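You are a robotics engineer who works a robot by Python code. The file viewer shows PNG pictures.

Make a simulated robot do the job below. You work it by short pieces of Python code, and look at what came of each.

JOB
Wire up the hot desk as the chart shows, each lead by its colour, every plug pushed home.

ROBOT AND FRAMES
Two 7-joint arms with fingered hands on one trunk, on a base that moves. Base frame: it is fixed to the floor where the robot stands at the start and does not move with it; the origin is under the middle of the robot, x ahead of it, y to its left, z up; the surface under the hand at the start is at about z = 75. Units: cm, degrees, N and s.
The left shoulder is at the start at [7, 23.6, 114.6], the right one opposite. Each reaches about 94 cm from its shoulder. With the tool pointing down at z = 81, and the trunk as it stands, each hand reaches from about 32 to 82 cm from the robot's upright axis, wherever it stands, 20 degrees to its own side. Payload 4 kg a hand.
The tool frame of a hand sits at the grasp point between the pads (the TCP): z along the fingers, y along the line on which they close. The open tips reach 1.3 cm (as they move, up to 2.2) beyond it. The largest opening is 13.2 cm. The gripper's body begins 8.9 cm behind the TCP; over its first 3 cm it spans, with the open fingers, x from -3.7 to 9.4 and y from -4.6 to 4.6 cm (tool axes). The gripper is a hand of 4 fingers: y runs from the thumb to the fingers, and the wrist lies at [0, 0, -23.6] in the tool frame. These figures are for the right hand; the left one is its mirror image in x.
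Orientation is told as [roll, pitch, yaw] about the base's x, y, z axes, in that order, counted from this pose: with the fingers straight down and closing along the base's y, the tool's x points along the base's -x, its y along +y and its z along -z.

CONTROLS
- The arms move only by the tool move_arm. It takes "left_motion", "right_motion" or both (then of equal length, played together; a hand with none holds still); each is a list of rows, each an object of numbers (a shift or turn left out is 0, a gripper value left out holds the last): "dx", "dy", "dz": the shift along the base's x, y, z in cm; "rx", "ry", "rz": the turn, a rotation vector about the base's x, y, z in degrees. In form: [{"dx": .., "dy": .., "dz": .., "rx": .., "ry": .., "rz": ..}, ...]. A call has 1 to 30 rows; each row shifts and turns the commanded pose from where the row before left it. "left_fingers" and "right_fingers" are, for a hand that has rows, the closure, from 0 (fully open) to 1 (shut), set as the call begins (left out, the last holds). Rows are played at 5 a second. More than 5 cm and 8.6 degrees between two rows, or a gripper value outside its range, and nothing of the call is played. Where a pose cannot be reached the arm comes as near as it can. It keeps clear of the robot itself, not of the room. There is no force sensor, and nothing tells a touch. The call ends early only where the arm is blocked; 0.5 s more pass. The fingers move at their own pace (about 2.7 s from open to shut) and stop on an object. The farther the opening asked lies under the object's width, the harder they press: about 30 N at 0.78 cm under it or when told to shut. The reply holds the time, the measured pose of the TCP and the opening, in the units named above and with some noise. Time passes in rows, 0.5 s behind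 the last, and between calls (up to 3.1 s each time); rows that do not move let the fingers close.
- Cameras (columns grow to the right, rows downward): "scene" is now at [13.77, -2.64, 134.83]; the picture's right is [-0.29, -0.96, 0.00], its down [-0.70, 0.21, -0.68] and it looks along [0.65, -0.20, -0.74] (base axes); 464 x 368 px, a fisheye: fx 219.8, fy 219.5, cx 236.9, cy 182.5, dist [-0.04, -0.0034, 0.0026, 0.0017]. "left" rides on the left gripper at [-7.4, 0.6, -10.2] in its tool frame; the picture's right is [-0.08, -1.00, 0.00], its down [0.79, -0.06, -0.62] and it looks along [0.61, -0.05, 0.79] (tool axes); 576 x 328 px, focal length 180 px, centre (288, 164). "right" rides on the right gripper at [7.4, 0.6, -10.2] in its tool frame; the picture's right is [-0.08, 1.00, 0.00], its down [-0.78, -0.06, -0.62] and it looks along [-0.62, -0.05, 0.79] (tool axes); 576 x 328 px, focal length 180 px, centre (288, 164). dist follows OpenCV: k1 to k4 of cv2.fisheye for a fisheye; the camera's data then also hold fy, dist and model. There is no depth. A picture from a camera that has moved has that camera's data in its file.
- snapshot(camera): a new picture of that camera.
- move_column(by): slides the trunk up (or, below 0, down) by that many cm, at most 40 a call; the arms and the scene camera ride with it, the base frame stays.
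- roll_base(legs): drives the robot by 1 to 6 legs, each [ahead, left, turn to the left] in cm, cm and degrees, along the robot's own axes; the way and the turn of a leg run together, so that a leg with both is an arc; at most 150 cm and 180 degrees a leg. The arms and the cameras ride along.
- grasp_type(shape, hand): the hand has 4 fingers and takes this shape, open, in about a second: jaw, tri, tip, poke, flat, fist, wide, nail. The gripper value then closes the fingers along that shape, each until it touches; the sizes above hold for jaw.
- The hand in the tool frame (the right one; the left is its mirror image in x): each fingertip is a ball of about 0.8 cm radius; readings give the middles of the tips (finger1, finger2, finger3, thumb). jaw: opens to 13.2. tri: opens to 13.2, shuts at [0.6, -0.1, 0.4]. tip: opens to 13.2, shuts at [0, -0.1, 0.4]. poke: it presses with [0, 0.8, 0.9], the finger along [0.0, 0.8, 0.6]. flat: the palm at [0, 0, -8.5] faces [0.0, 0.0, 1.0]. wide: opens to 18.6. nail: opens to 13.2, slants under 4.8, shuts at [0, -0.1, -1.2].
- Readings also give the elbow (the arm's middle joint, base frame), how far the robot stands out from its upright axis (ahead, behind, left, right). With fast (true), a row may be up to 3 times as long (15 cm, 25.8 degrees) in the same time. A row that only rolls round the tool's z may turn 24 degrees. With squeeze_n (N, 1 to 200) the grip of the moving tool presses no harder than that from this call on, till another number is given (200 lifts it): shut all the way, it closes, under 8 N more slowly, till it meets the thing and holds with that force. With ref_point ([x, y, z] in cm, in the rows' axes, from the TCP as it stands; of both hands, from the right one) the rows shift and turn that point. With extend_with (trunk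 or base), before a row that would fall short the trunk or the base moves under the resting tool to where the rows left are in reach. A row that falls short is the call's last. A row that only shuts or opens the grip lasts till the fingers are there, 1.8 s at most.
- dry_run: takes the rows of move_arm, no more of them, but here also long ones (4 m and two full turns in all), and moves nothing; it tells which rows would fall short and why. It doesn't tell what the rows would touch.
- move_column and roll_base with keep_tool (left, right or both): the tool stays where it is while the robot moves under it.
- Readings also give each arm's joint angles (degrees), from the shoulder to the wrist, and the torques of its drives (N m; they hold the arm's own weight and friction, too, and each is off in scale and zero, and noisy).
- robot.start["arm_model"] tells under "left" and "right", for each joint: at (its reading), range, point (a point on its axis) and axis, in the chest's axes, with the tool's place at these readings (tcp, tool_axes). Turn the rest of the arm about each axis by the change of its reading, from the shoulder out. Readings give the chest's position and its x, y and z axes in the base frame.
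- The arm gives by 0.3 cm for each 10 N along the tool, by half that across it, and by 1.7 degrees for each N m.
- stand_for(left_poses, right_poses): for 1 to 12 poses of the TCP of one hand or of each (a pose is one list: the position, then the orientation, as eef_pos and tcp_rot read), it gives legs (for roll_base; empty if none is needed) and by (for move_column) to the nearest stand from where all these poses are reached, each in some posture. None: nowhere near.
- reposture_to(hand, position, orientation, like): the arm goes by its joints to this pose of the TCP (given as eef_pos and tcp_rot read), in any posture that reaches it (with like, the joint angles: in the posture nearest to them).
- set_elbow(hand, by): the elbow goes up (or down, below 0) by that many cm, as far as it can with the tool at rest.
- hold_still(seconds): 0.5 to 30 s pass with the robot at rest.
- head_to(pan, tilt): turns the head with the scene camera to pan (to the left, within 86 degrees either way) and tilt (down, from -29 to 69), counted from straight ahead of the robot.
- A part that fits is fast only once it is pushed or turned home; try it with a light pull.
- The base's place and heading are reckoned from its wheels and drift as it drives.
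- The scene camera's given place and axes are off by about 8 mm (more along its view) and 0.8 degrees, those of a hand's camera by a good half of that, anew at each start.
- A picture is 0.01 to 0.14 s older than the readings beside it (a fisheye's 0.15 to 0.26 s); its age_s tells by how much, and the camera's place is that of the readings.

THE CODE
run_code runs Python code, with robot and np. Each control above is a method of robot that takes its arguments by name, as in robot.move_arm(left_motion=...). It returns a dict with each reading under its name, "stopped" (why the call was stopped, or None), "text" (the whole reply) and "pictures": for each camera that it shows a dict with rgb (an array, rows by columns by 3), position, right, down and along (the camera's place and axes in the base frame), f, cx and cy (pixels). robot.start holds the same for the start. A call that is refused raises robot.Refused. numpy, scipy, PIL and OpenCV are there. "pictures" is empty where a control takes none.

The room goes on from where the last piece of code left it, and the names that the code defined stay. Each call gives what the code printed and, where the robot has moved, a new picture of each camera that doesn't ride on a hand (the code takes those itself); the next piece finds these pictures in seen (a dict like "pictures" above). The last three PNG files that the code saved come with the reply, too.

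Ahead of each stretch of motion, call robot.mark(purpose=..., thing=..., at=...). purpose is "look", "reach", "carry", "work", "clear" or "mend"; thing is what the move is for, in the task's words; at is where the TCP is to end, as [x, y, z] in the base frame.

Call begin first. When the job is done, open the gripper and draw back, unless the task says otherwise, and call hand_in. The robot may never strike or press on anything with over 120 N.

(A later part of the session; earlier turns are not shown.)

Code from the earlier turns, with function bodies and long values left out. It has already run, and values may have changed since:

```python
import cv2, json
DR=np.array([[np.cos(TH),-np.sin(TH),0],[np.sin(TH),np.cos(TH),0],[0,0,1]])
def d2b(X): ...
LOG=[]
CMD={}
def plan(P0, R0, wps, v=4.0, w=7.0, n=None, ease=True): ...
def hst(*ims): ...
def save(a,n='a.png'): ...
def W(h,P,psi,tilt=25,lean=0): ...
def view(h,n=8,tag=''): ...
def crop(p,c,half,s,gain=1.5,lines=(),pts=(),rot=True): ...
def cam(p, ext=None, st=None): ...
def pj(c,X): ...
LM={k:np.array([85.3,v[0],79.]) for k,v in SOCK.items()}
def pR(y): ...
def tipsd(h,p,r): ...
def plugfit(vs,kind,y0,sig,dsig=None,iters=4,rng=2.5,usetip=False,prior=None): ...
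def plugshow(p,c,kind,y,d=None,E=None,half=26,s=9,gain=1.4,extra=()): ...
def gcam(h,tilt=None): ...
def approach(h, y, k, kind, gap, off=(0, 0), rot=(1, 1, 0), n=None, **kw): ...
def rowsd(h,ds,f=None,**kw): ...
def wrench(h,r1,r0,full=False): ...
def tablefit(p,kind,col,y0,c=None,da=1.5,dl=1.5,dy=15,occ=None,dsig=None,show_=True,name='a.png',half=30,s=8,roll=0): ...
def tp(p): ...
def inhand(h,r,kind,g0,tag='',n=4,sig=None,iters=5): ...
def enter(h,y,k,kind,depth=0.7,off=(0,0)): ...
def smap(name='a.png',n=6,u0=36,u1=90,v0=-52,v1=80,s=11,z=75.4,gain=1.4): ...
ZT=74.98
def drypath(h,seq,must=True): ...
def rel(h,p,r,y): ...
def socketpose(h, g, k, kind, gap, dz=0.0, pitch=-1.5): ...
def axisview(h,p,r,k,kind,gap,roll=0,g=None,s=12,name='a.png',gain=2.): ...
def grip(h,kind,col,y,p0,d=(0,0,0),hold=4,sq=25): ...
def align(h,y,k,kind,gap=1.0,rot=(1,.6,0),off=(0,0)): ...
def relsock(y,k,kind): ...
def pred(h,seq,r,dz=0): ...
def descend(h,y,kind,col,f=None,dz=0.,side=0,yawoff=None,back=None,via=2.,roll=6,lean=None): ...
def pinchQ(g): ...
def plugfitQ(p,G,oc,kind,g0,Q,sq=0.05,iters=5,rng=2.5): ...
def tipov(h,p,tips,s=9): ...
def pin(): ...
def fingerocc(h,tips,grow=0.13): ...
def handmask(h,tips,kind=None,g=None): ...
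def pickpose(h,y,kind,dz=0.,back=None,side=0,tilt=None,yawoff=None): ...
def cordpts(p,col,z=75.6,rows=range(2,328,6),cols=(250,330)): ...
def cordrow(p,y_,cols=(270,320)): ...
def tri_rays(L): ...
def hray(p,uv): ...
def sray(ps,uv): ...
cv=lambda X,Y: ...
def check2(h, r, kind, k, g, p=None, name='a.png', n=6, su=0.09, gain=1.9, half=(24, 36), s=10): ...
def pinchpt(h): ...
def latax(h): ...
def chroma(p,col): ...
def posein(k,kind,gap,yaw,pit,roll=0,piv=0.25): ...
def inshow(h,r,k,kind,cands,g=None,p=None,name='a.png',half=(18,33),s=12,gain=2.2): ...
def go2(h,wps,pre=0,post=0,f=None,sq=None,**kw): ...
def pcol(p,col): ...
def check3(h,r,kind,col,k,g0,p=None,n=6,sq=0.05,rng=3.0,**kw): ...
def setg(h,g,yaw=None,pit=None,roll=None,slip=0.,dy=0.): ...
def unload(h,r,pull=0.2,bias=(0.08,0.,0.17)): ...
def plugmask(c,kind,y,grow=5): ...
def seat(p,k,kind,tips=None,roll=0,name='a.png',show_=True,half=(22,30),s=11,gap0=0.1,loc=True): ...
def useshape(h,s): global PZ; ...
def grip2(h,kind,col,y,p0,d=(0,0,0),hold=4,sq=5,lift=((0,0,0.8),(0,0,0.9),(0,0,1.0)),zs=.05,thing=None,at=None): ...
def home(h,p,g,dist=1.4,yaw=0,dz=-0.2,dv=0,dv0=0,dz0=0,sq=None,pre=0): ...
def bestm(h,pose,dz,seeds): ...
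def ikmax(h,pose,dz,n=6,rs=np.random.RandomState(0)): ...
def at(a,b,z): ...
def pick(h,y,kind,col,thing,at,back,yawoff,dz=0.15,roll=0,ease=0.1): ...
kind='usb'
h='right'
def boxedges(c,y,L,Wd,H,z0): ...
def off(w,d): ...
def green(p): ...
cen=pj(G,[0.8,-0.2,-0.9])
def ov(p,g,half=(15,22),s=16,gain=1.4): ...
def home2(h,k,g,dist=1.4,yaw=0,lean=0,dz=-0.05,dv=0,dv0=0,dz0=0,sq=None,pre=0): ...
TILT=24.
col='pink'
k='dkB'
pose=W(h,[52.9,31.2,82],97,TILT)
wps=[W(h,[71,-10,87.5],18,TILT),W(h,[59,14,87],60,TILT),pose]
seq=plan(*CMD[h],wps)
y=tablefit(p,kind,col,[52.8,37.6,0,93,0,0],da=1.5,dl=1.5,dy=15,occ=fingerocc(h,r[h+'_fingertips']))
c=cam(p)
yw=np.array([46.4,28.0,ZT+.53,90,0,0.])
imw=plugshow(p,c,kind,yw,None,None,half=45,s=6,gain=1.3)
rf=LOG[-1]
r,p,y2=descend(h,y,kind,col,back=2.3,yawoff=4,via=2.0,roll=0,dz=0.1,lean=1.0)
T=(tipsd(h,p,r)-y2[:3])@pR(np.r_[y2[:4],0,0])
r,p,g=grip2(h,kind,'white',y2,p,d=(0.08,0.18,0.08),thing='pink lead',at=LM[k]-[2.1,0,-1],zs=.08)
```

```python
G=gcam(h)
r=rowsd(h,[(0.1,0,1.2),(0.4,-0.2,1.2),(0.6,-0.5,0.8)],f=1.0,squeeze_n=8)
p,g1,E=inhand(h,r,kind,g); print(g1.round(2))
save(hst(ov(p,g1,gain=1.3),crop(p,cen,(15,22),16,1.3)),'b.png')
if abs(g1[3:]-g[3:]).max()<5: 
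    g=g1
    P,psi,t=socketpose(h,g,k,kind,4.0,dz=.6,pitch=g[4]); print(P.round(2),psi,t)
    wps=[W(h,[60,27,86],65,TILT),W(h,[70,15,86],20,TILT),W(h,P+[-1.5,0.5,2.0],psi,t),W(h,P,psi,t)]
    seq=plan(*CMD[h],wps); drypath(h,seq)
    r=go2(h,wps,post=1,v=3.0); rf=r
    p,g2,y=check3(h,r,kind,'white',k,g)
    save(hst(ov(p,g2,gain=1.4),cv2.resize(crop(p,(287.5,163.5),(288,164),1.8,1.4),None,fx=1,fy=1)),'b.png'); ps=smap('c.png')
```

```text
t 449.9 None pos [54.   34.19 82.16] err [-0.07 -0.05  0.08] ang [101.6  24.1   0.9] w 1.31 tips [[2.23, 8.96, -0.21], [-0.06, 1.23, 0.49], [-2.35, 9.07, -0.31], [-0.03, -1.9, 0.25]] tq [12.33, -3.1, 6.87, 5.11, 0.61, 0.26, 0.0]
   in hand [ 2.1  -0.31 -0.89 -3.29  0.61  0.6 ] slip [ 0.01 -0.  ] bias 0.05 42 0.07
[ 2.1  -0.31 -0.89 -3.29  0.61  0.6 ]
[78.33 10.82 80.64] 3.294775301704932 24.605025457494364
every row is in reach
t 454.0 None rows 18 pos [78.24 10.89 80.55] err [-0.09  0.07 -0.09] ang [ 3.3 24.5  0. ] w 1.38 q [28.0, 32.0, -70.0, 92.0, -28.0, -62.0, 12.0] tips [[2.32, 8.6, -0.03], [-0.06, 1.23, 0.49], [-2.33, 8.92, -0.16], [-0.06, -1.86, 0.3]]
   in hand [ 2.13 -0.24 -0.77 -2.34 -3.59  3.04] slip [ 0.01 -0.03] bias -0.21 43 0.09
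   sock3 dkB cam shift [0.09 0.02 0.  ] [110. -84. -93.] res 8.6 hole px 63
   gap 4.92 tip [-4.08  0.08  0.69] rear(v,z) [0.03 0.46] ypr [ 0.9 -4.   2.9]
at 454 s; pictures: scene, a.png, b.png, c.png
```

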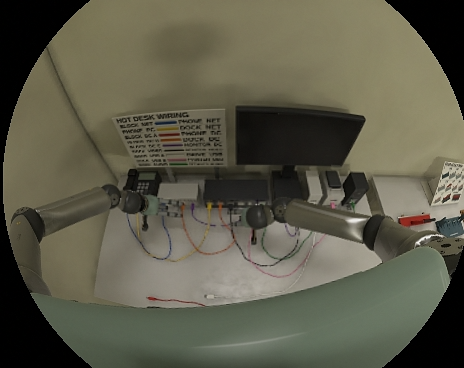

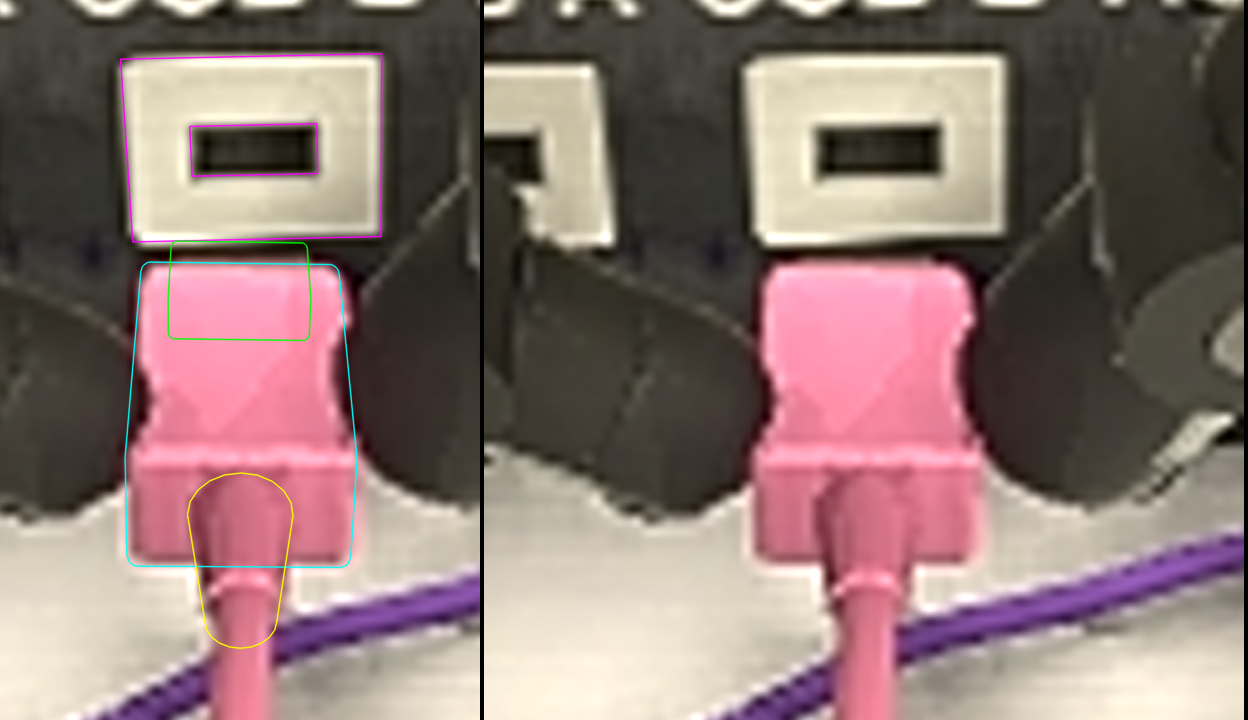

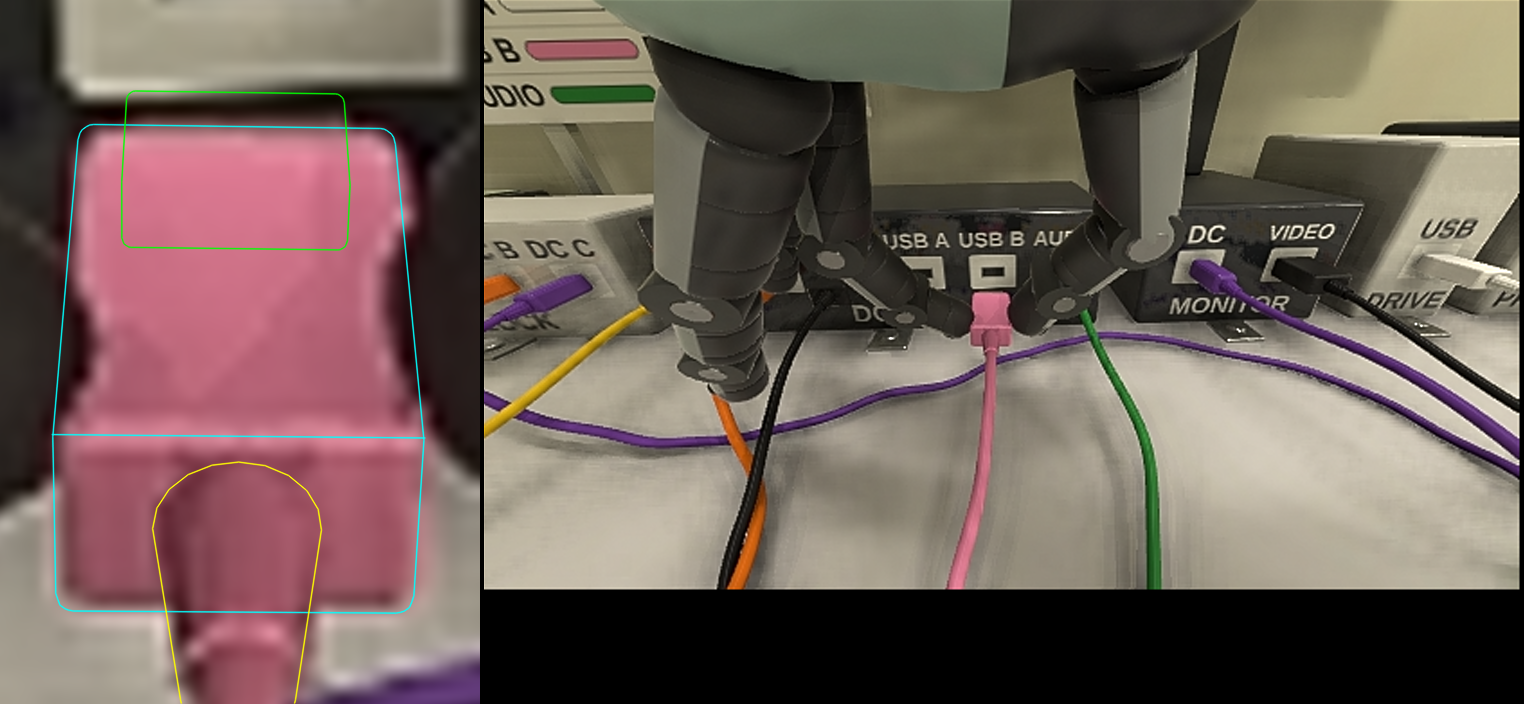

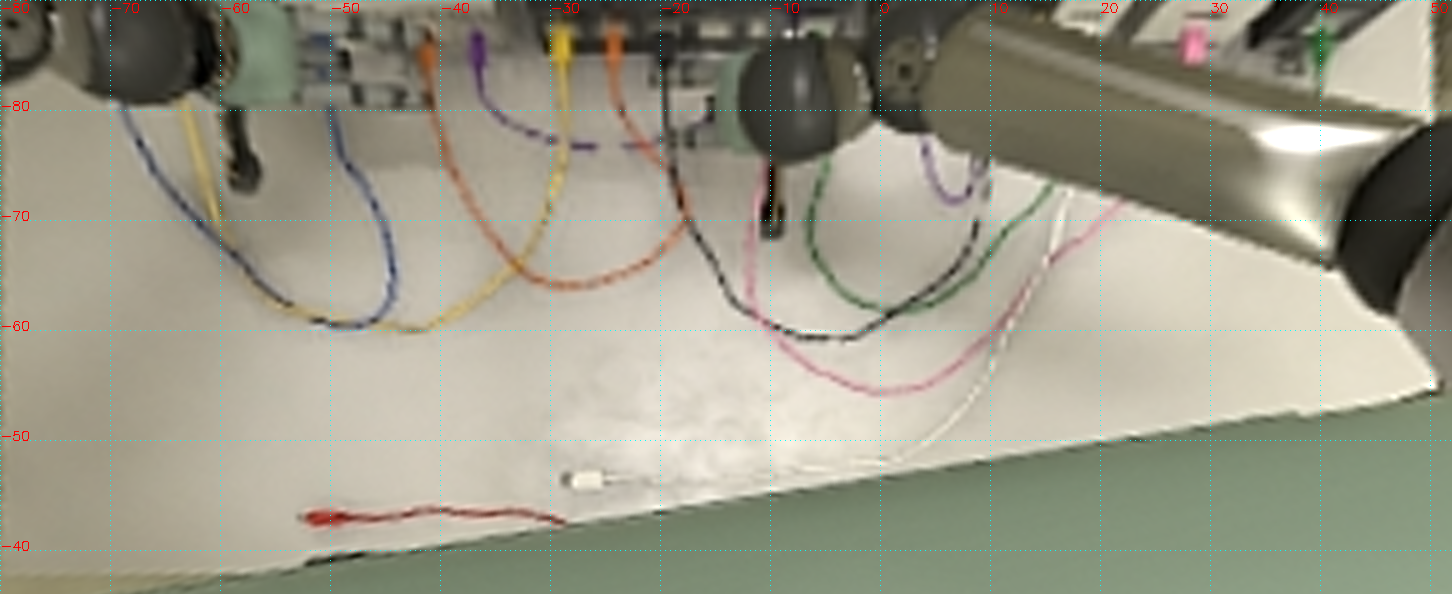

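```python
g=setg(h,g,yaw=-3.1,pit=-0.7,roll=1.5,dy=0.02); ima=ov(p,g,gain=1.4)
p,g,y=check2(h,r,kind,k,g,p=p)
robot.mark(purpose='work',thing='pink plug into DOCK USB B',at=list(d2b(LM[k]-[2.1,0,-0.9])))
y_=y.copy(); y_[5]-=1.2
b=approach(h,y_,k,kind,0.6,rot=(1,.5,.8)); r=go2(h,[b],n=4,post=1); F=wrench(h,r,rf); rf=r
p,g,y=check2(h,r,kind,k,g,n=10,gain=1.5); save(hst(ima,ov(p,g,gain=1.4),crop(p,(287.5,163.5),(80,60),4,1.7)),'b.png')
```

```text
sock3 dkB cam shift [0.09 0.03 0.01] [110. -84. -93.] res 8.8 hole px 63
   gap 4.95 tip [-4.1   0.03  0.57] rear(v,z) [0.02 0.51] ypr [ 0.2 -1.2  1.4]
t 455.2 None rows 5 pos [81.64 10.83 80.11] err [-0.2   0.03  0.02] ang [ 3.3 23.9 -0.2] w 1.38 q [30.0, 29.0, -67.0, 85.0, -31.0, -59.0, 11.0] tips [[2.26, 8.78, -0.19], [-0.06, 1.23, 0.49], [-2.25, 8.86, -0.14], [-0.06, -1.86, 0.3]]
   push force (desk) [ 1.   0.1 -0.3] res [ 0.5  -0.88  0.33 -0.29 -0.1  -0.04 -0.  ]
   sock3 dkB cam shift [0.06 0.04 0.02] [ 76. -58. -55.] res 7.9 hole px 10
   gap 1.56 tip [-0.71 -0.04  0.1 ] rear(v,z) [-0.05  0.07] ypr [ 0.2 -0.6  1.2]
at 455 s; pictures: scene, a.png, b.png
```

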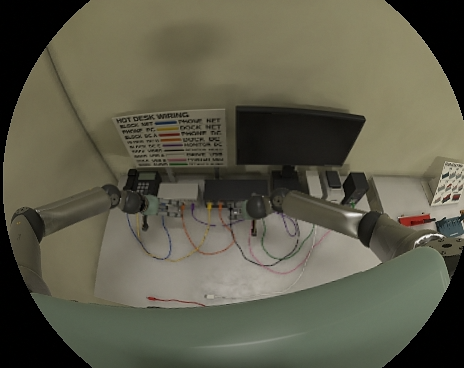

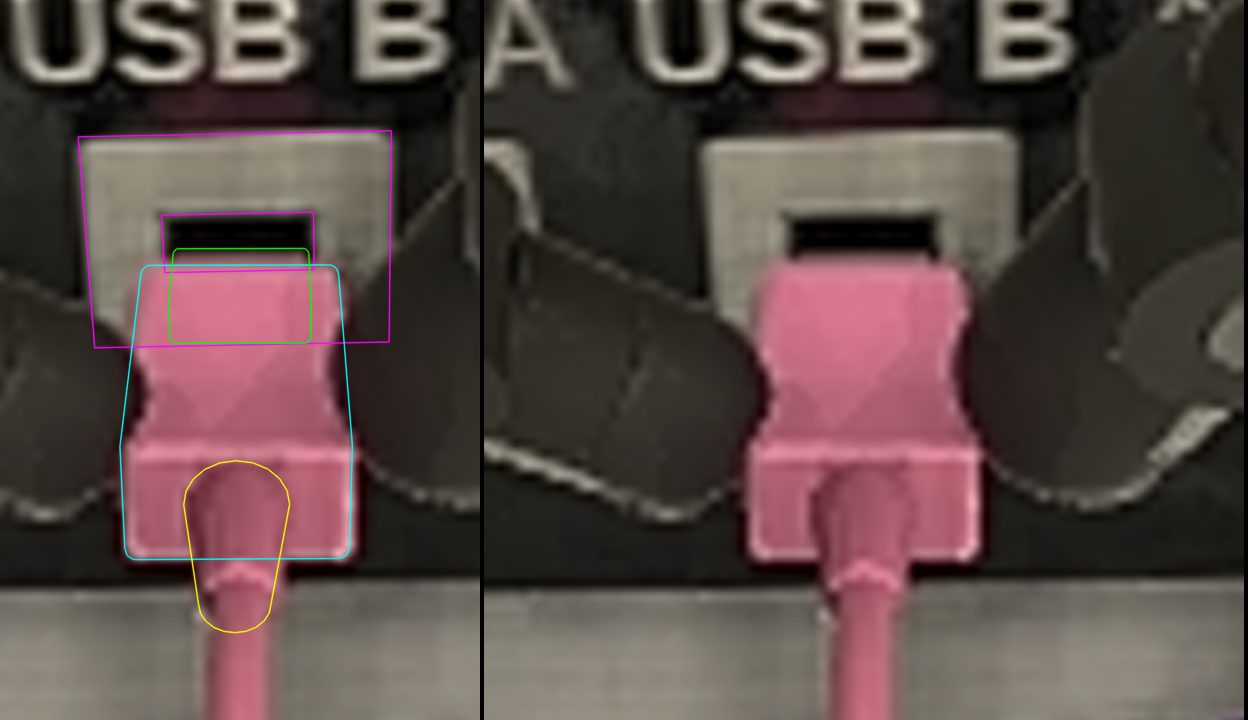

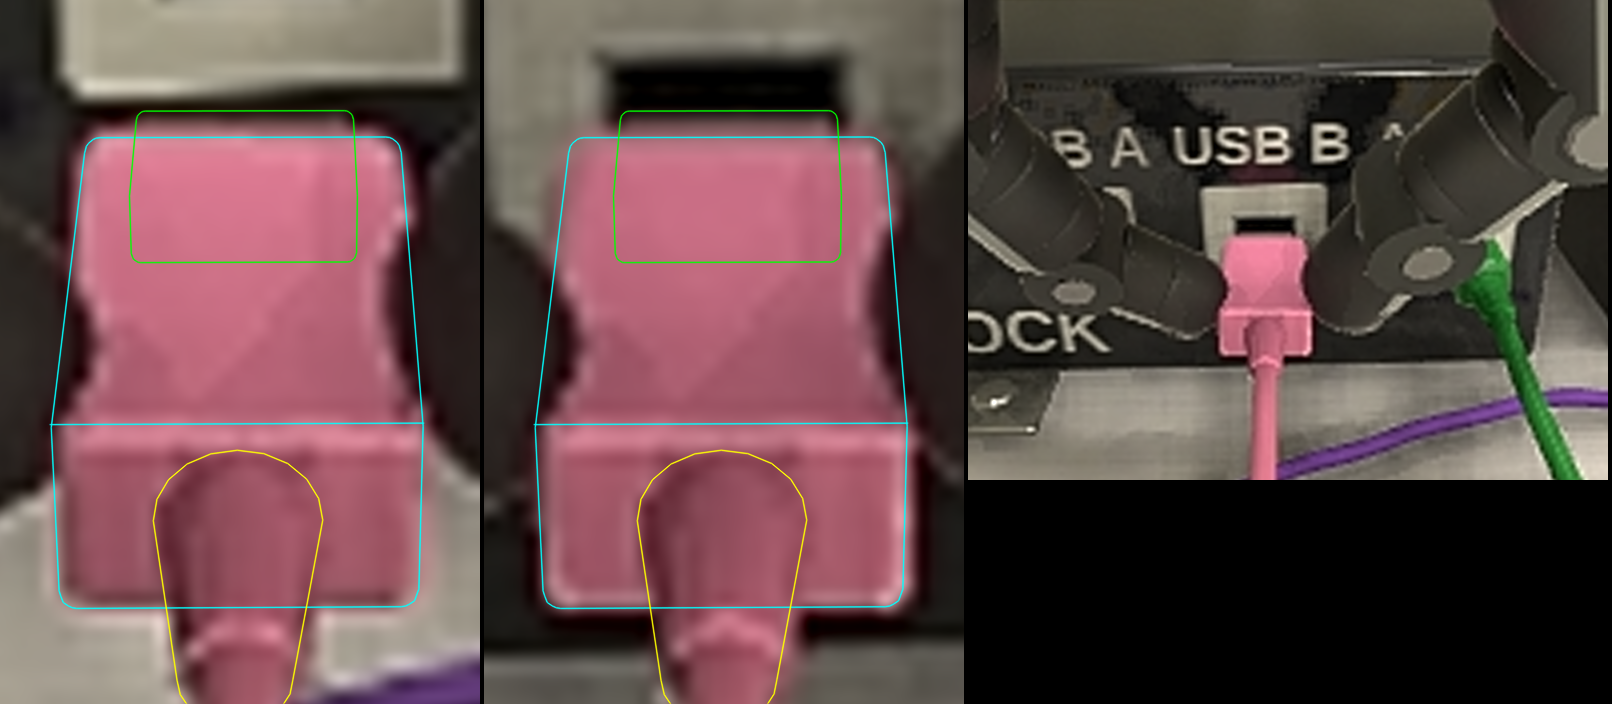

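```python
r=enter(h,y,k,kind,depth=.5,off=(0,.02)); F=wrench(h,r,rf)
p=view(h,12); p,g,y=check2(h,r,kind,k,g,p=p,gain=1.6); save(hst(ov(p,g,gain=1.5),crop(p,cen,(24,34),12,1.7)),'b.png')
```

```text
t 456.7 None pos [82.5  10.77 79.97] err [-0.54 -0.07 -0.04] ang [ 3.4 23.6 -0.2] w 1.37 tips [[2.27, 8.22, 0.2], [-0.06, 1.23, 0.49], [-2.33, 7.95, 0.31], [-0.02, -1.8, 0.33]] tq [19.18, 5.6, 9.84, 3.22, 2.4, -0.77, -0.05]
   push force (desk) [ 8.9 -0.4 -1.1] res [-0.09  0.2   0.18  0.03 -0.    0.02  0.07]
   sock3 dkB cam shift [-0.01  0.04  0.07] [ 5.000000e+01 -3.800000e+01  1.103795e+06] res 8.2 hole px 0
   gap 0.64 tip [ 0.21  0.05 -0.05] rear(v,z) [ 0.04 -0.06] ypr [ 0.2 -0.2  1.3]
at 457 s; pictures: scene, a.png, b.png
```

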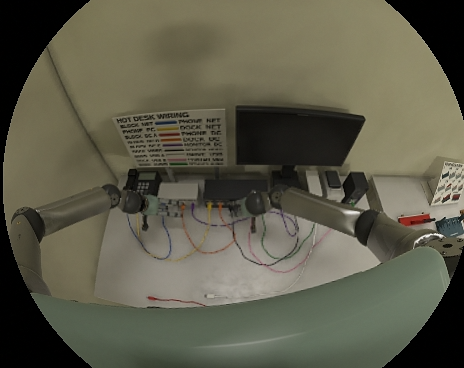

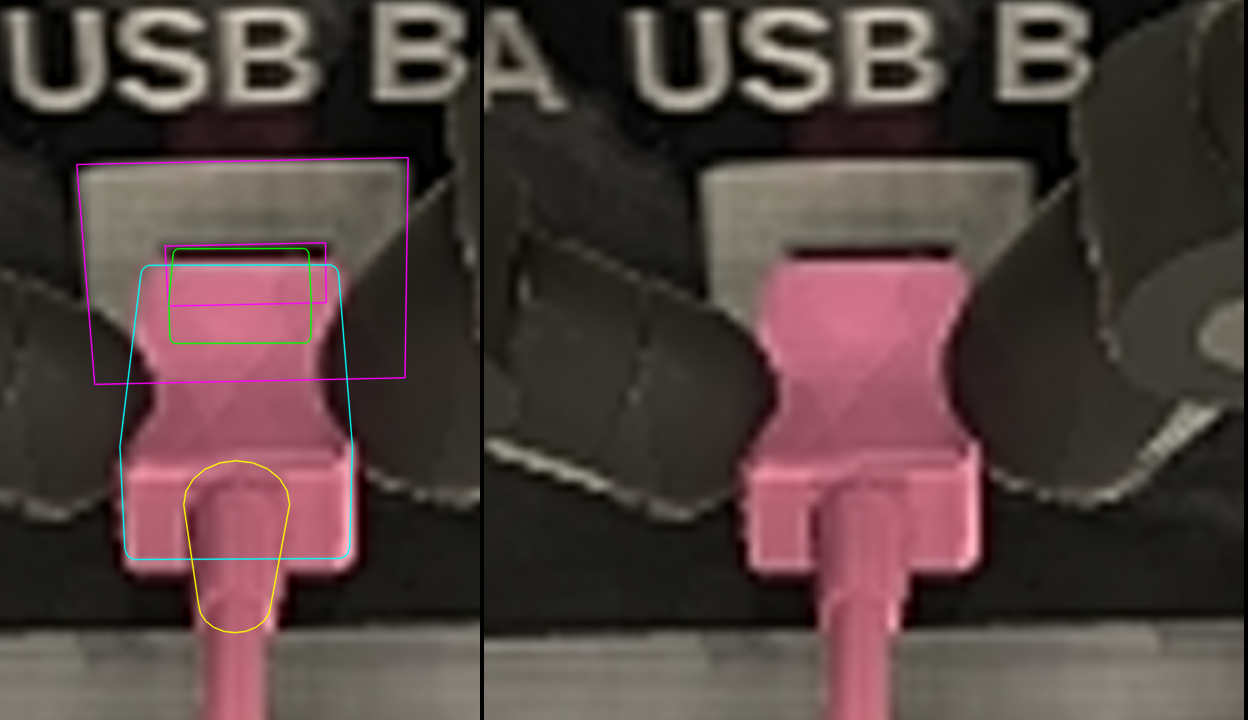

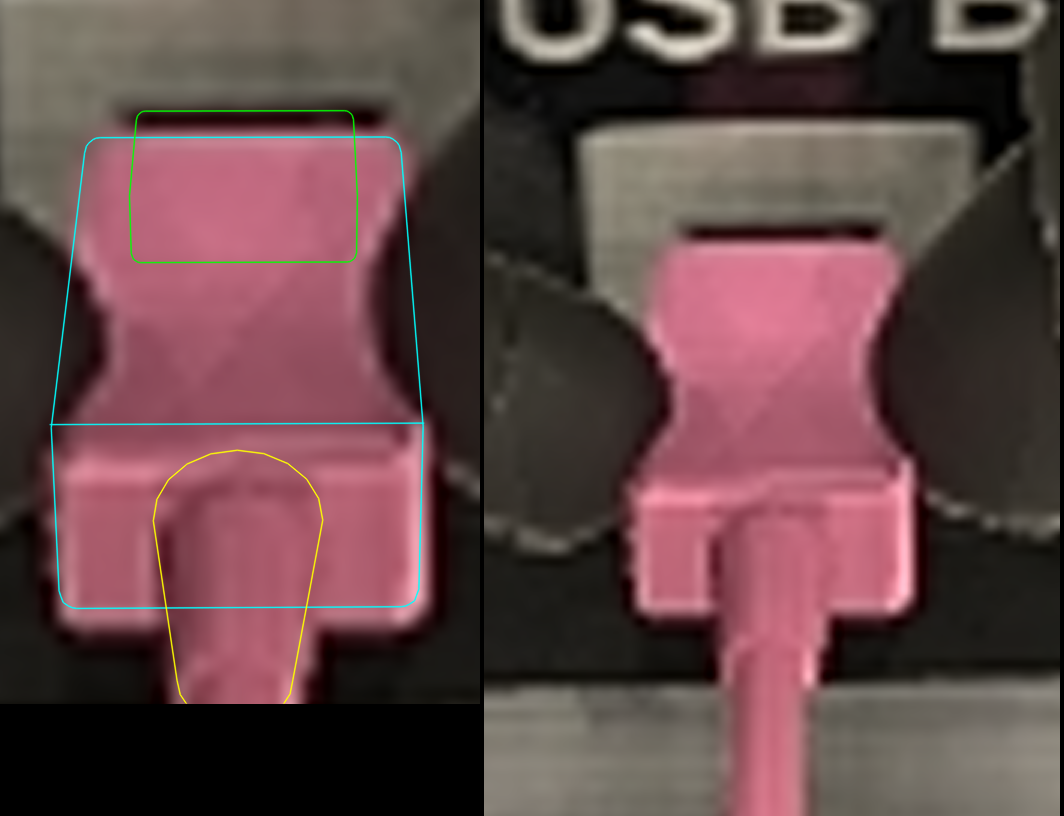

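```python
r,g3=home2(h,k,g,dist=1.2,yaw=5.0,lean=1.0,dz0=0.18,dz=0.0,dv=-0.1,sq=20,pre=1); F=wrench(h,r,rf)
p,c=inshow(h,r,k,kind,[(.5,0,0,0),(.1,0,0,0)],g3,gain=1.6); save(crop(p,(287.5,163.5),(140,70),4,1.9),'b.png')
```

```text
t 458.3 None pos [83.26 10.73 80.13] err [-0.98  0.02 -0.06] ang [ 8.3 23.4  0.6] w 1.36 tips [[2.27, 8.22, 0.2], [0.0, 0.99, 0.54], [-2.2, 7.81, 0.43], [-0.01, -1.62, 0.35]]
   push force (desk) [19.4  2.7 -5.6] res [ 0.02 -0.03 -0.31  0.04  0.02 -0.02 -0.18]
   sock3 dkB cam shift [0.   0.02 0.04] [ 39. -29.   0.] res 6.3 hole px 0
   tips rel. socket [[-5.24, 7.96, 0.02], [-2.01, 1.12, 0.5], [-1.03, 8.13, 1.57], [-1.7, -1.48, 0.65]]
at 458 s; pictures: scene, a.png, b.png
```

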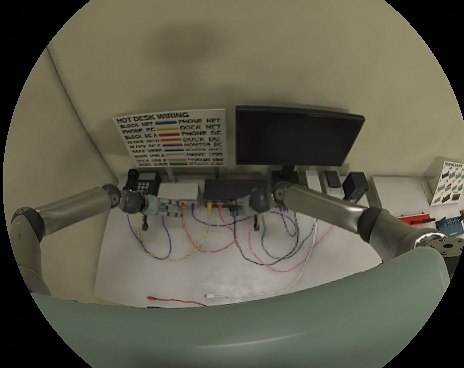

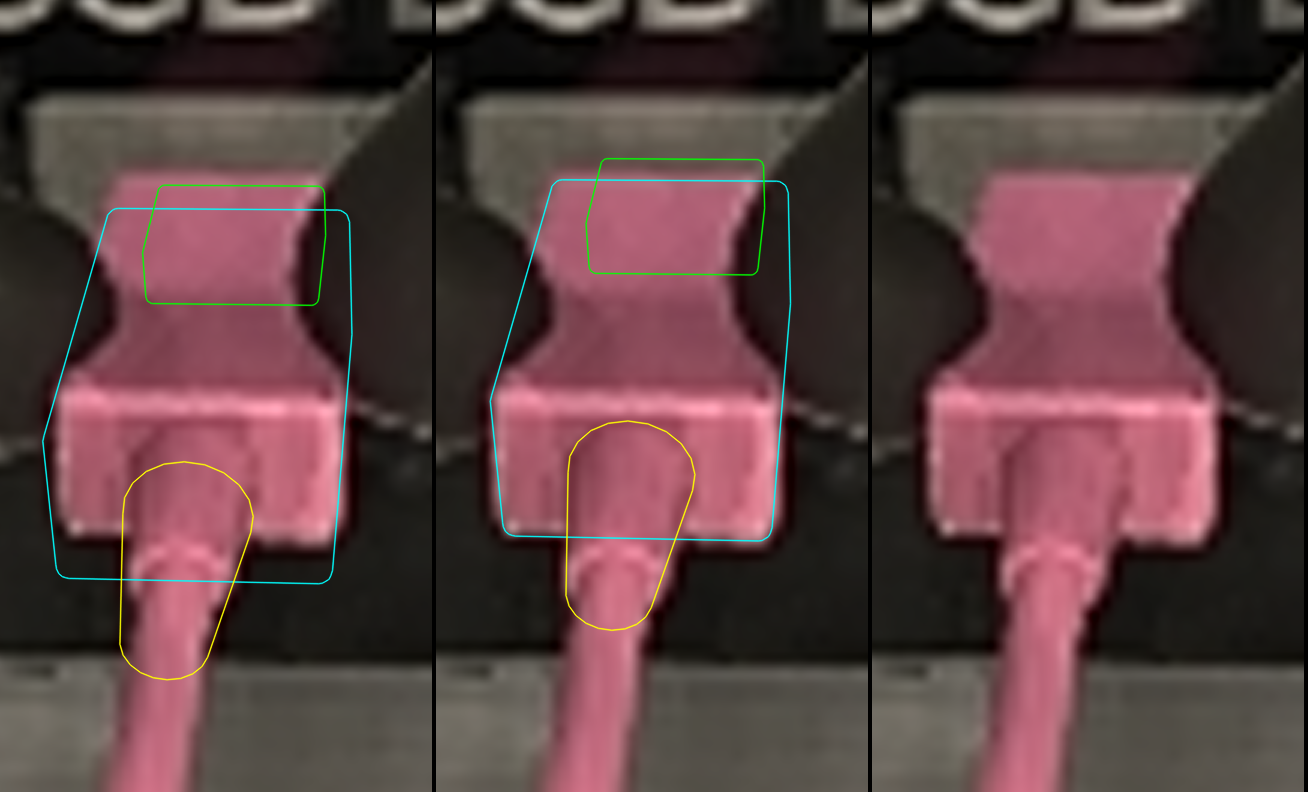

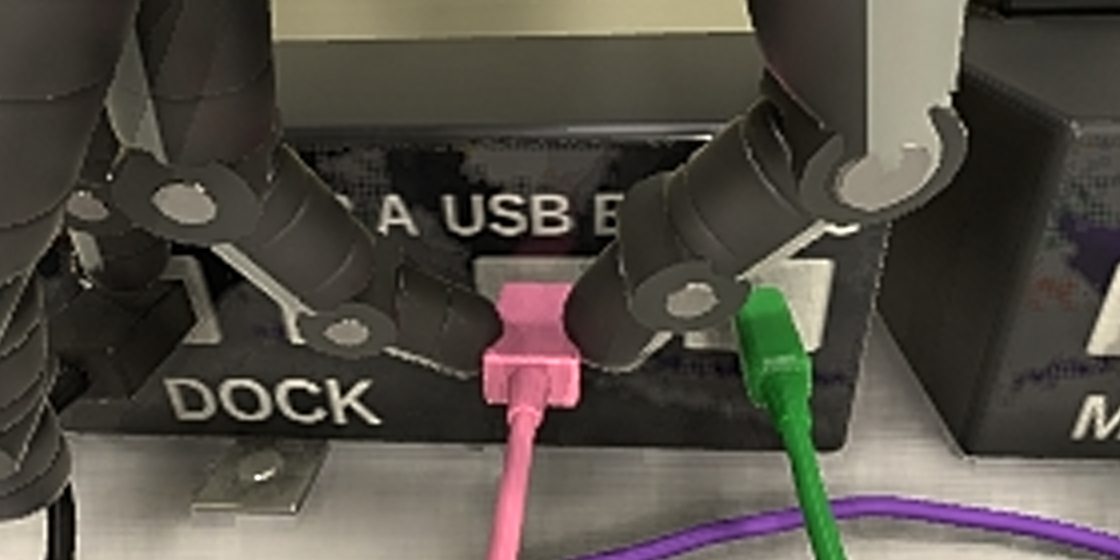

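```python
r=unload(h,r,pull=.25,bias=(-0.1,0.0,0.0)); F=wrench(h,r,rf)
P0,R0=CMD[h]
robot.mark(purpose='clear',thing='pink lead',at=list(P0+DR@np.array([-2.7,0,4])))
r=go2(h,[(P0+DR@np.array([-0.8,0,1.7]),R0),(P0+DR@np.array([-2.7,0,4]),R0)],pre=2,post=1,f=0.78,v=2.0)
p=view(h,12); y,im=seat(p,k,kind,r[h+'_fingertips']); save(hst(im,crop(p,pj(cam(p),LM[k]-[1.5,0,0]),(30,30),11,1.4)),'a.png'); ps=smap('b.png')
```

```text
t 459.2 None pos [83.05 10.74 80.09] err [-0.06  0.02 -0.04] ang [ 7.8 24.   0.9] w 1.36 tips [[2.27, 8.22, 0.2], [0.0, 0.99, 0.54], [-2.2, 7.81, 0.43], [0.0, -1.69, 0.3]] tq [13.94, 4.37, 6.32, 4.05, 0.94, -0.23, -0.2]
   push force (desk) [ 1.   0.  -1.7] res [-0.13  0.63 -0.09  0.13  0.03  0.05 -0.08]
t 461.7 None rows 7 pos [80.23 10.48 84.  ] err [-0.18 -0.24 -0.13] ang [ 8.2 24.   0.9] w 2.95 q [28.0, 33.0, -63.0, 95.0, -39.0, -60.0, 13.0] tips [[2.34, 10.15, -1.1], [0.02, 2.31, 0.5], [-2.34, 10.25, -1.3], [-0.05, -2.4, 0.35]]
   sock3 dkB cam shift [ 0.05  0.16 -0.05] [ 99. -79.  -0.] res 10.6 hole px 0
  seated dkB gap 0.16 [ 0. -0.] [0.2 0.6 1.2] (68, 0.217)
at 462 s; pictures: scene, a.png, b.png
```

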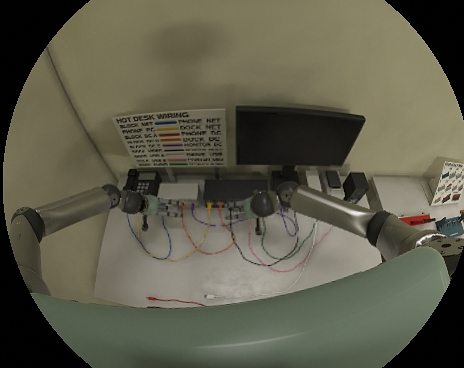

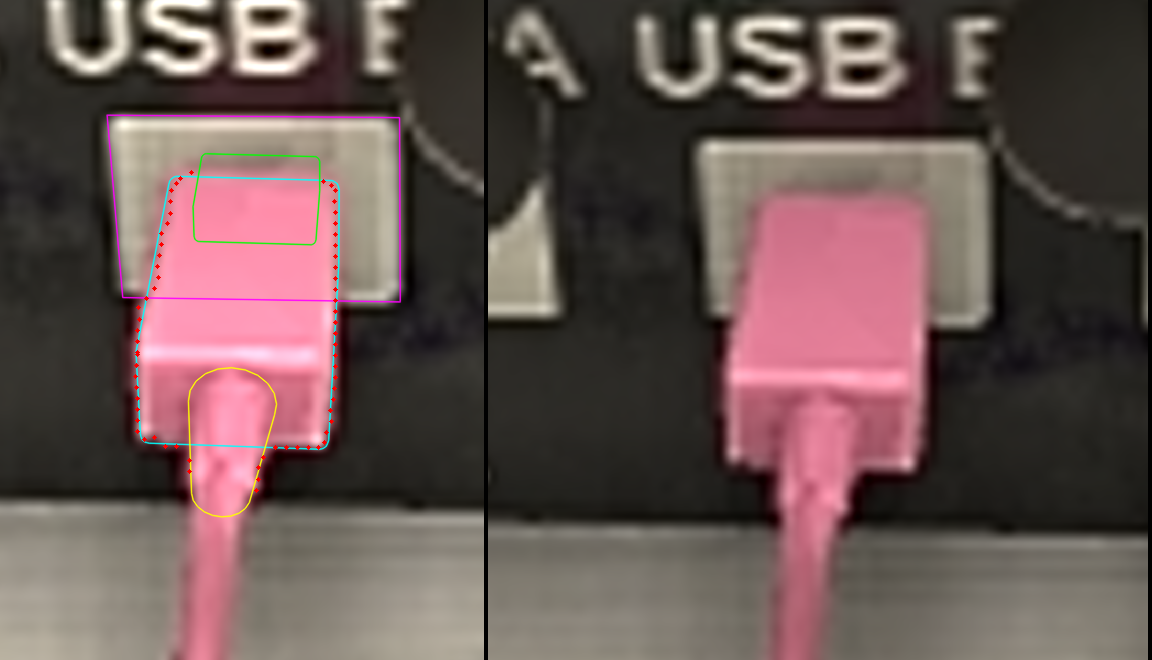

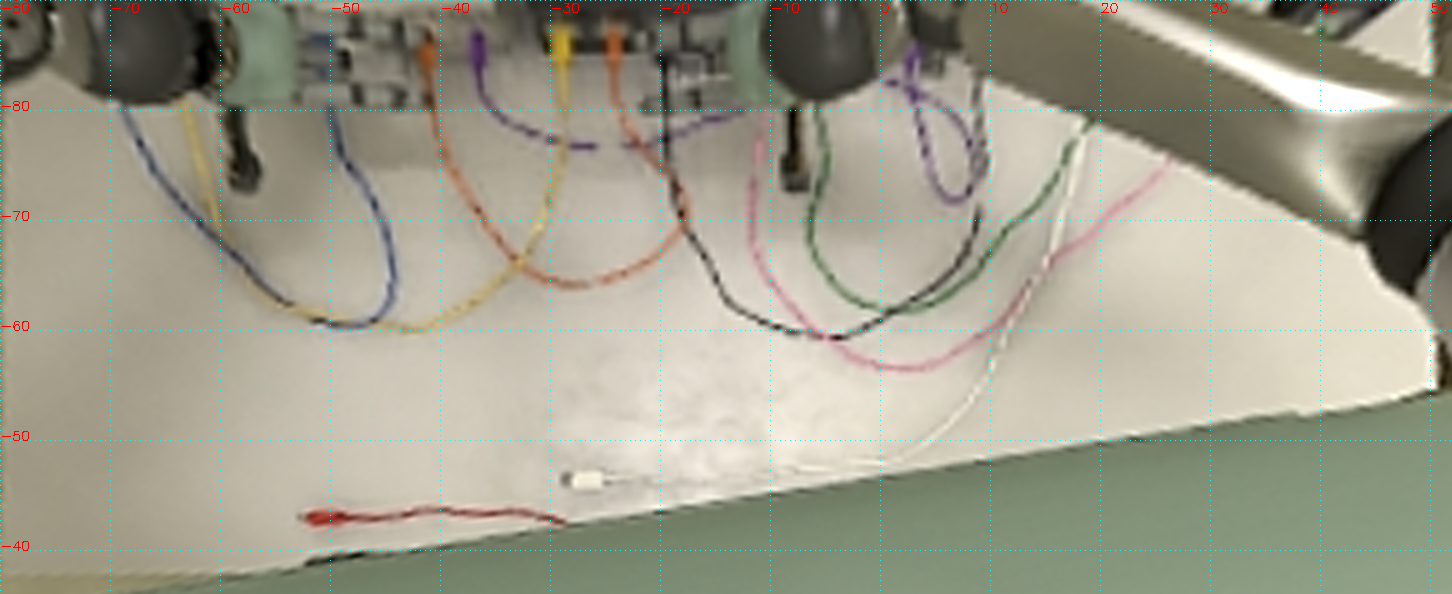

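```python
col='white'; k='dkA'
pose=W(h,[46.5,21.7,82],94,TILT)
wps=[W(h,[70,12,87],22,TILT),W(h,[55,17,86],65,TILT),pose]
seq=plan(*CMD[h],wps+[W(h,[46.5,25.4,76.1],94,TILT)]); drypath(h,seq); pred(h,seq[::4]+[seq[-1]],r)
robot.mark(purpose='reach',thing='white lead',at=list(d2b([46.5,25.4,76.1])))
r=go2(h,wps,post=1,v=4.0)
p=view(h,12); c=cam(p); oc=fingerocc(h,r[h+'_fingertips'])
y=np.array([46.5,27.75,ZT+.53,90,0,0.])
y1,d,E,q=plugfit([(p,c,oc)],kind,y,[.5,.5,0,5,0,0],None,iters=6,rng=2.5); print(y1.round(2),q)
save(hst(plugshow(p,c,kind,y1,None,E[0],half=30,s=8,gain=1.2),cv2.resize(crop(p,(287.5,163.5),(288,164),1.46,1.2),None,fx=1,fy=1)),'a.png')
```

```text
every row is in reach
   [79. 11. 85.] [ 28.  34. -63.  97. -40. -61.  12.] err 0.0 margin 44.0 elbow [ 56. -21. 117.]
   [66. 13. 87.] [ 26.  42. -76. 116. -33. -63.   1.] err 0.0 margin 28.0 elbow [ 54. -26. 118.]
   [57. 16. 86.] [ 30.  43. -91. 120. -23. -57. -22.] err 0.0 margin 24.0 elbow [ 55. -26. 119.]
   [48. 20. 84.] [  32.   36. -101.  117.  -22.  -52.  -41.] err 0.0 margin 27.0 elbow [ 56. -22. 117.]
   [46. 25. 76.] [  30.   23. -104.   97.  -20.  -43.  -49.] err 0.0 margin 43.0 elbow [ 56. -15. 114.]
   [46. 25. 76.] [  30.   23. -104.   97.  -20.  -43.  -49.] err 0.0 margin 43.0 elbow [ 56. -15. 114.]
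t 465.2 None rows 16 pos [46.64 21.68 81.84] err [ 0.14 -0.02 -0.16] ang [93.6 23.7 -0.1] w 2.95 q [32.0, 31.0, -103.0, 112.0, -25.0, -49.0, -45.0] tips [[2.34, 10.15, -1.1], [0.02, 2.31, 0.5], [-2.34, 10.25, -1.3], [-0.05, -2.4, 0.35]]
[46.66 27.78 75.51 91.08  0.    0.  ] (59, 0.165)
at 465 s; pictures: scene, a.png
```

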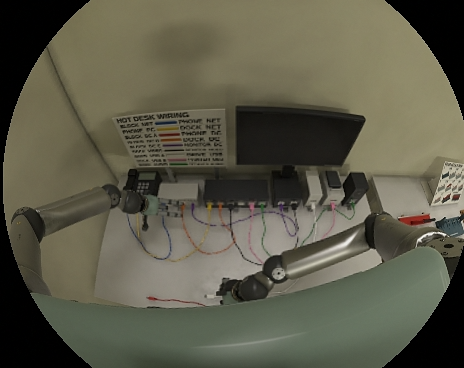

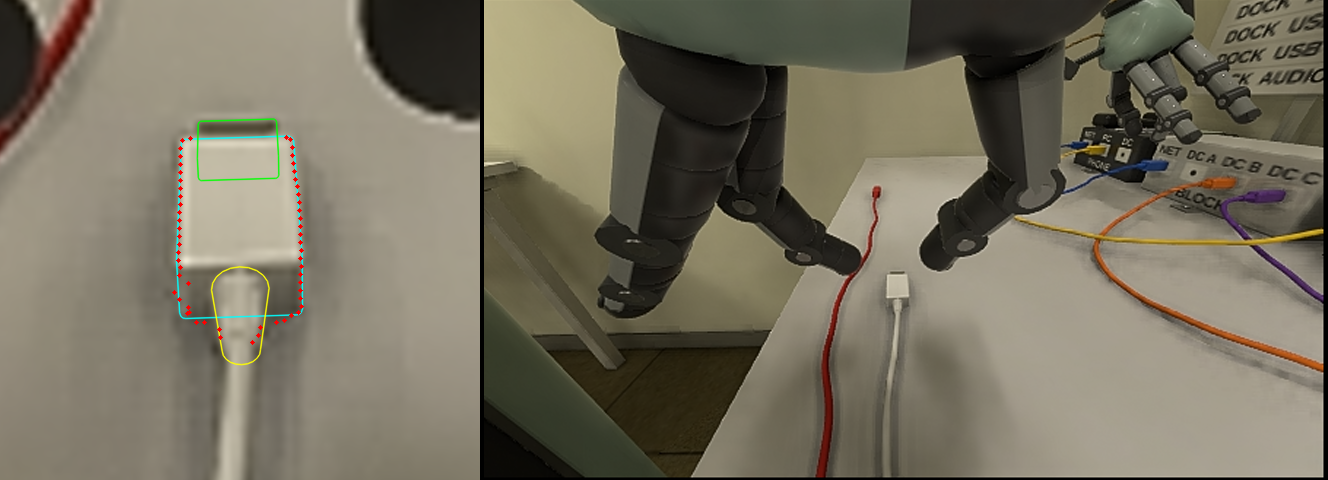

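```python
y=y1; rf=LOG[-1]
r,p,y2=descend(h,y,kind,col,back=2.35,yawoff=4,via=2.0,roll=0,dz=0.12,lean=1.0); F=wrench(h,r,rf)
T=(tipsd(h,p,r)-y2[:3])@pR(np.r_[y2[:4],0,0]); print(T.round(2), tipsd(h,p,r)[:,2].round(2))
```

```text
t 466.8 None rows 6 pos [46.72 25.32 76.44] err [0.1  0.08 0.32] ang [94.8 24.3  0.5] w 3.0 q [30.0, 23.0, -103.0, 98.0, -21.0, -42.0, -49.0] tips [[2.34, 10.15, -1.1], [0.02, 2.31, 0.5], [-2.34, 10.25, -1.3], [-0.01, -2.35, 0.24]]
   tool [46.7  25.35 76.41] [94.8 24.3  0.5] cmd [46.62 25.24 76.12]
   plug [46.62 27.8  75.42 91.86  0.    0.  ] (75, 0.27)
   tips rel. plug [[-5.55, 10.0, 1.11], [-2.38, 2.32, 0.54], [-1.37, 10.3, 3.22], [-2.22, -2.34, 0.75]]
   push force (desk) [ -2.3   1.1 -13.3] res [ 0.8  -0.99 -0.29 -0.07 -0.09 -0.05 -0.  ]
[[-5.55 10.    1.11]
 [-2.38  2.32  0.54]
 [-1.37 10.3   3.22]
 [-2.22 -2.34  0.75]] [76.54 75.97 78.65 76.18]
at 467 s; pictures: scene, a.png
```

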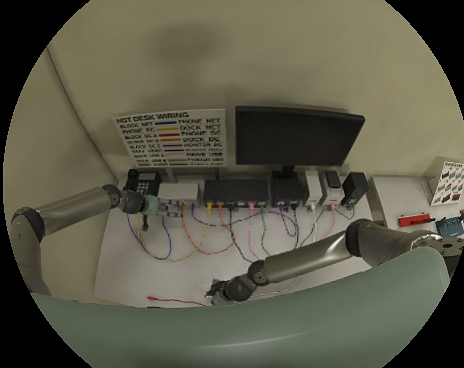

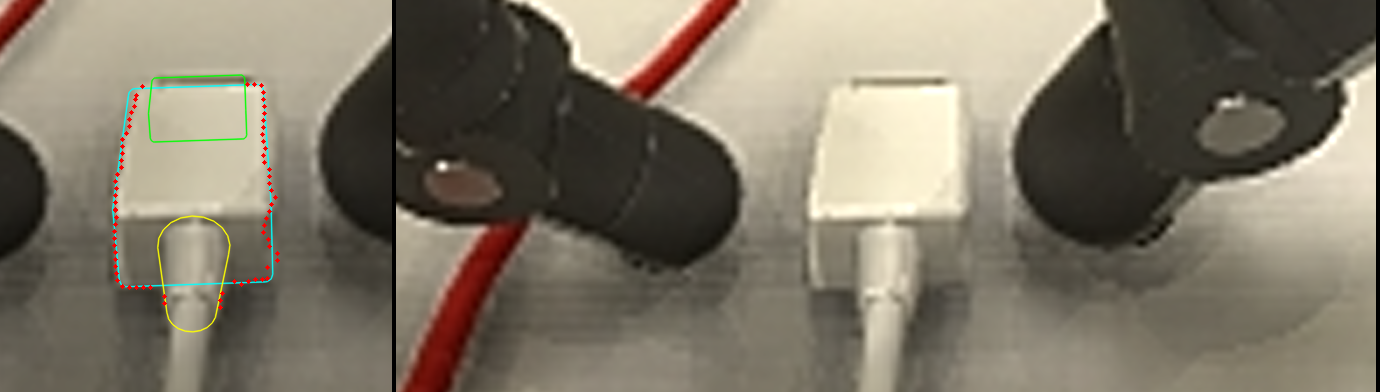

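```python
r,p,g=grip2(h,kind,'white',y2,p,d=(0.03,-0.08,0.14),thing='white lead',at=LM[k]-[2.1,0,-1],zs=.08)
save(hst(ov(p,g,gain=1.2),crop(p,cen,(15,22),16,1.2)),'b.png')
```

```text
t 468.3 None pos [46.85 25.4  76.39] err [0.2  0.24 0.13] ang [94.9 24.3  0.5] w 2.04 tips [[2.28, 9.01, -0.24], [0.01, 1.17, 0.3], [-2.2, 8.5, -0.02], [0.01, -1.99, 0.24]] tq [4.38, 2.11, 0.81, 2.48, -0.86, 0.15, -0.02]
t 469.4 None pos [46.68 25.09 78.99] err [ 0.03 -0.07  0.03] ang [94.8 24.   0.9] w 1.67 tips [[2.35, 9.32, -0.43], [-0.05, 1.32, 0.4], [-2.29, 8.89, -0.3], [0.03, -1.89, 0.23]] tq [8.2, 0.11, 4.53, 5.54, 0.49, 0.27, -0.11]
   grip [ 2.25 -0.45 -1.02 -5.8   0.54 -0.14] (43, 0.209) Q [-2.08 -0.    0.54]
at 469 s; pictures: scene, a.png, b.png
```

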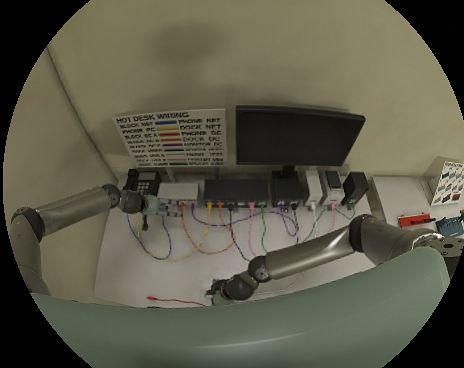

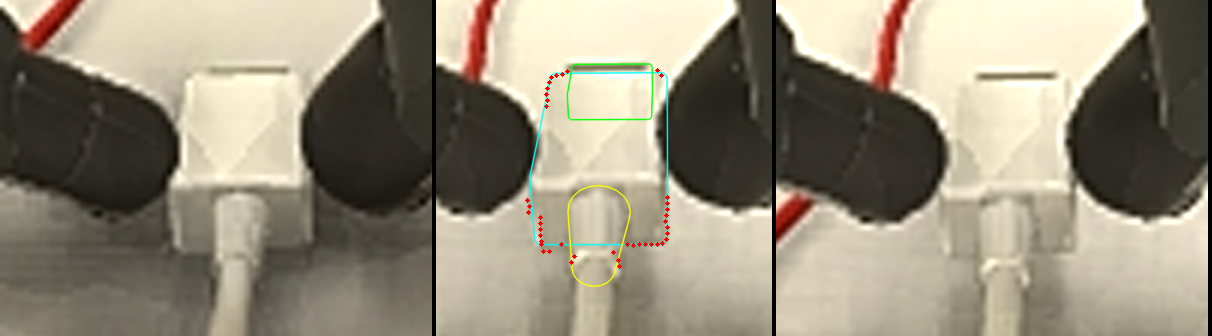

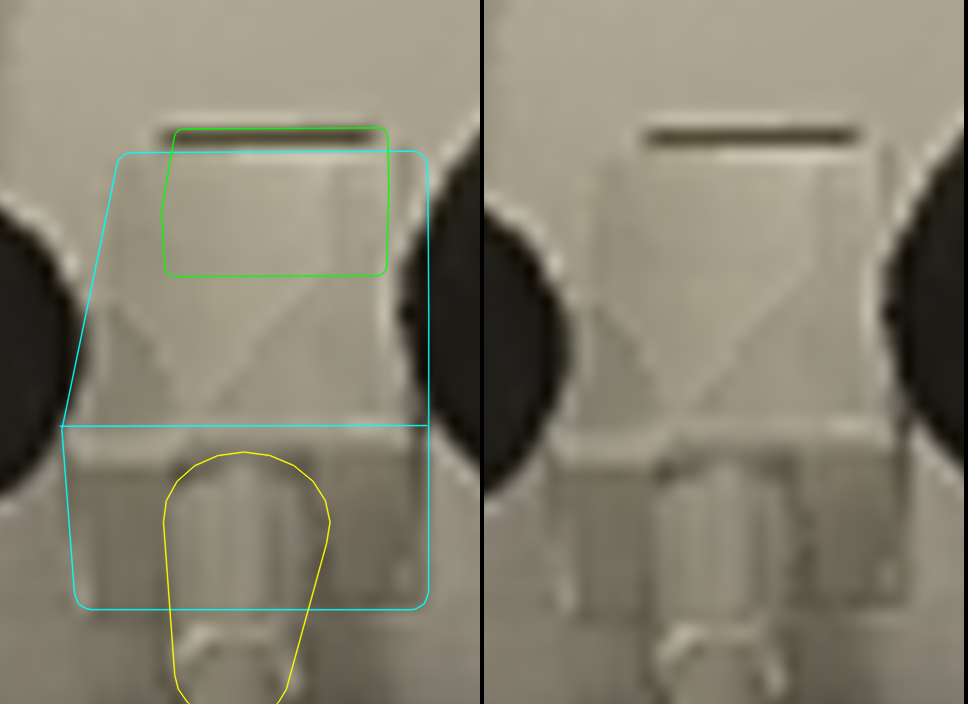

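```python
g=setg(h,g,yaw=-4.4)
r=rowsd(h,[(0.1,0,0.8),(0.3,-0.1,1.0),(0.5,-0.2,0.8)],f=1.0,squeeze_n=9)
p,g1,E=inhand(h,r,kind,g,n=8); print(g1.round(2))
save(hst(ov(p,g1,gain=1.2),ov(p,g,gain=1.2),crop(p,cen,(15,22),16,1.2)),'b.png')
```

```text
t 470.4 None pos [47.48 24.82 81.6 ] err [-0.07 -0.04  0.04] ang [94.8 24.   1. ] w 1.59 tips [[2.24, 9.01, -0.26], [-0.06, 1.16, 0.29], [-2.36, 8.69, -0.13], [0.03, -1.89, 0.23]] tq [9.2, 0.62, 4.92, 5.42, 0.59, 0.19, -0.08]
   in hand [ 2.25 -0.41 -0.97 -4.55 -2.12 -3.05] slip [-0.02 -0.05] bias -0.14 42 0.18
[ 2.25 -0.41 -0.97 -4.55 -2.12 -3.05]
at 470 s; pictures: scene, b.png
```

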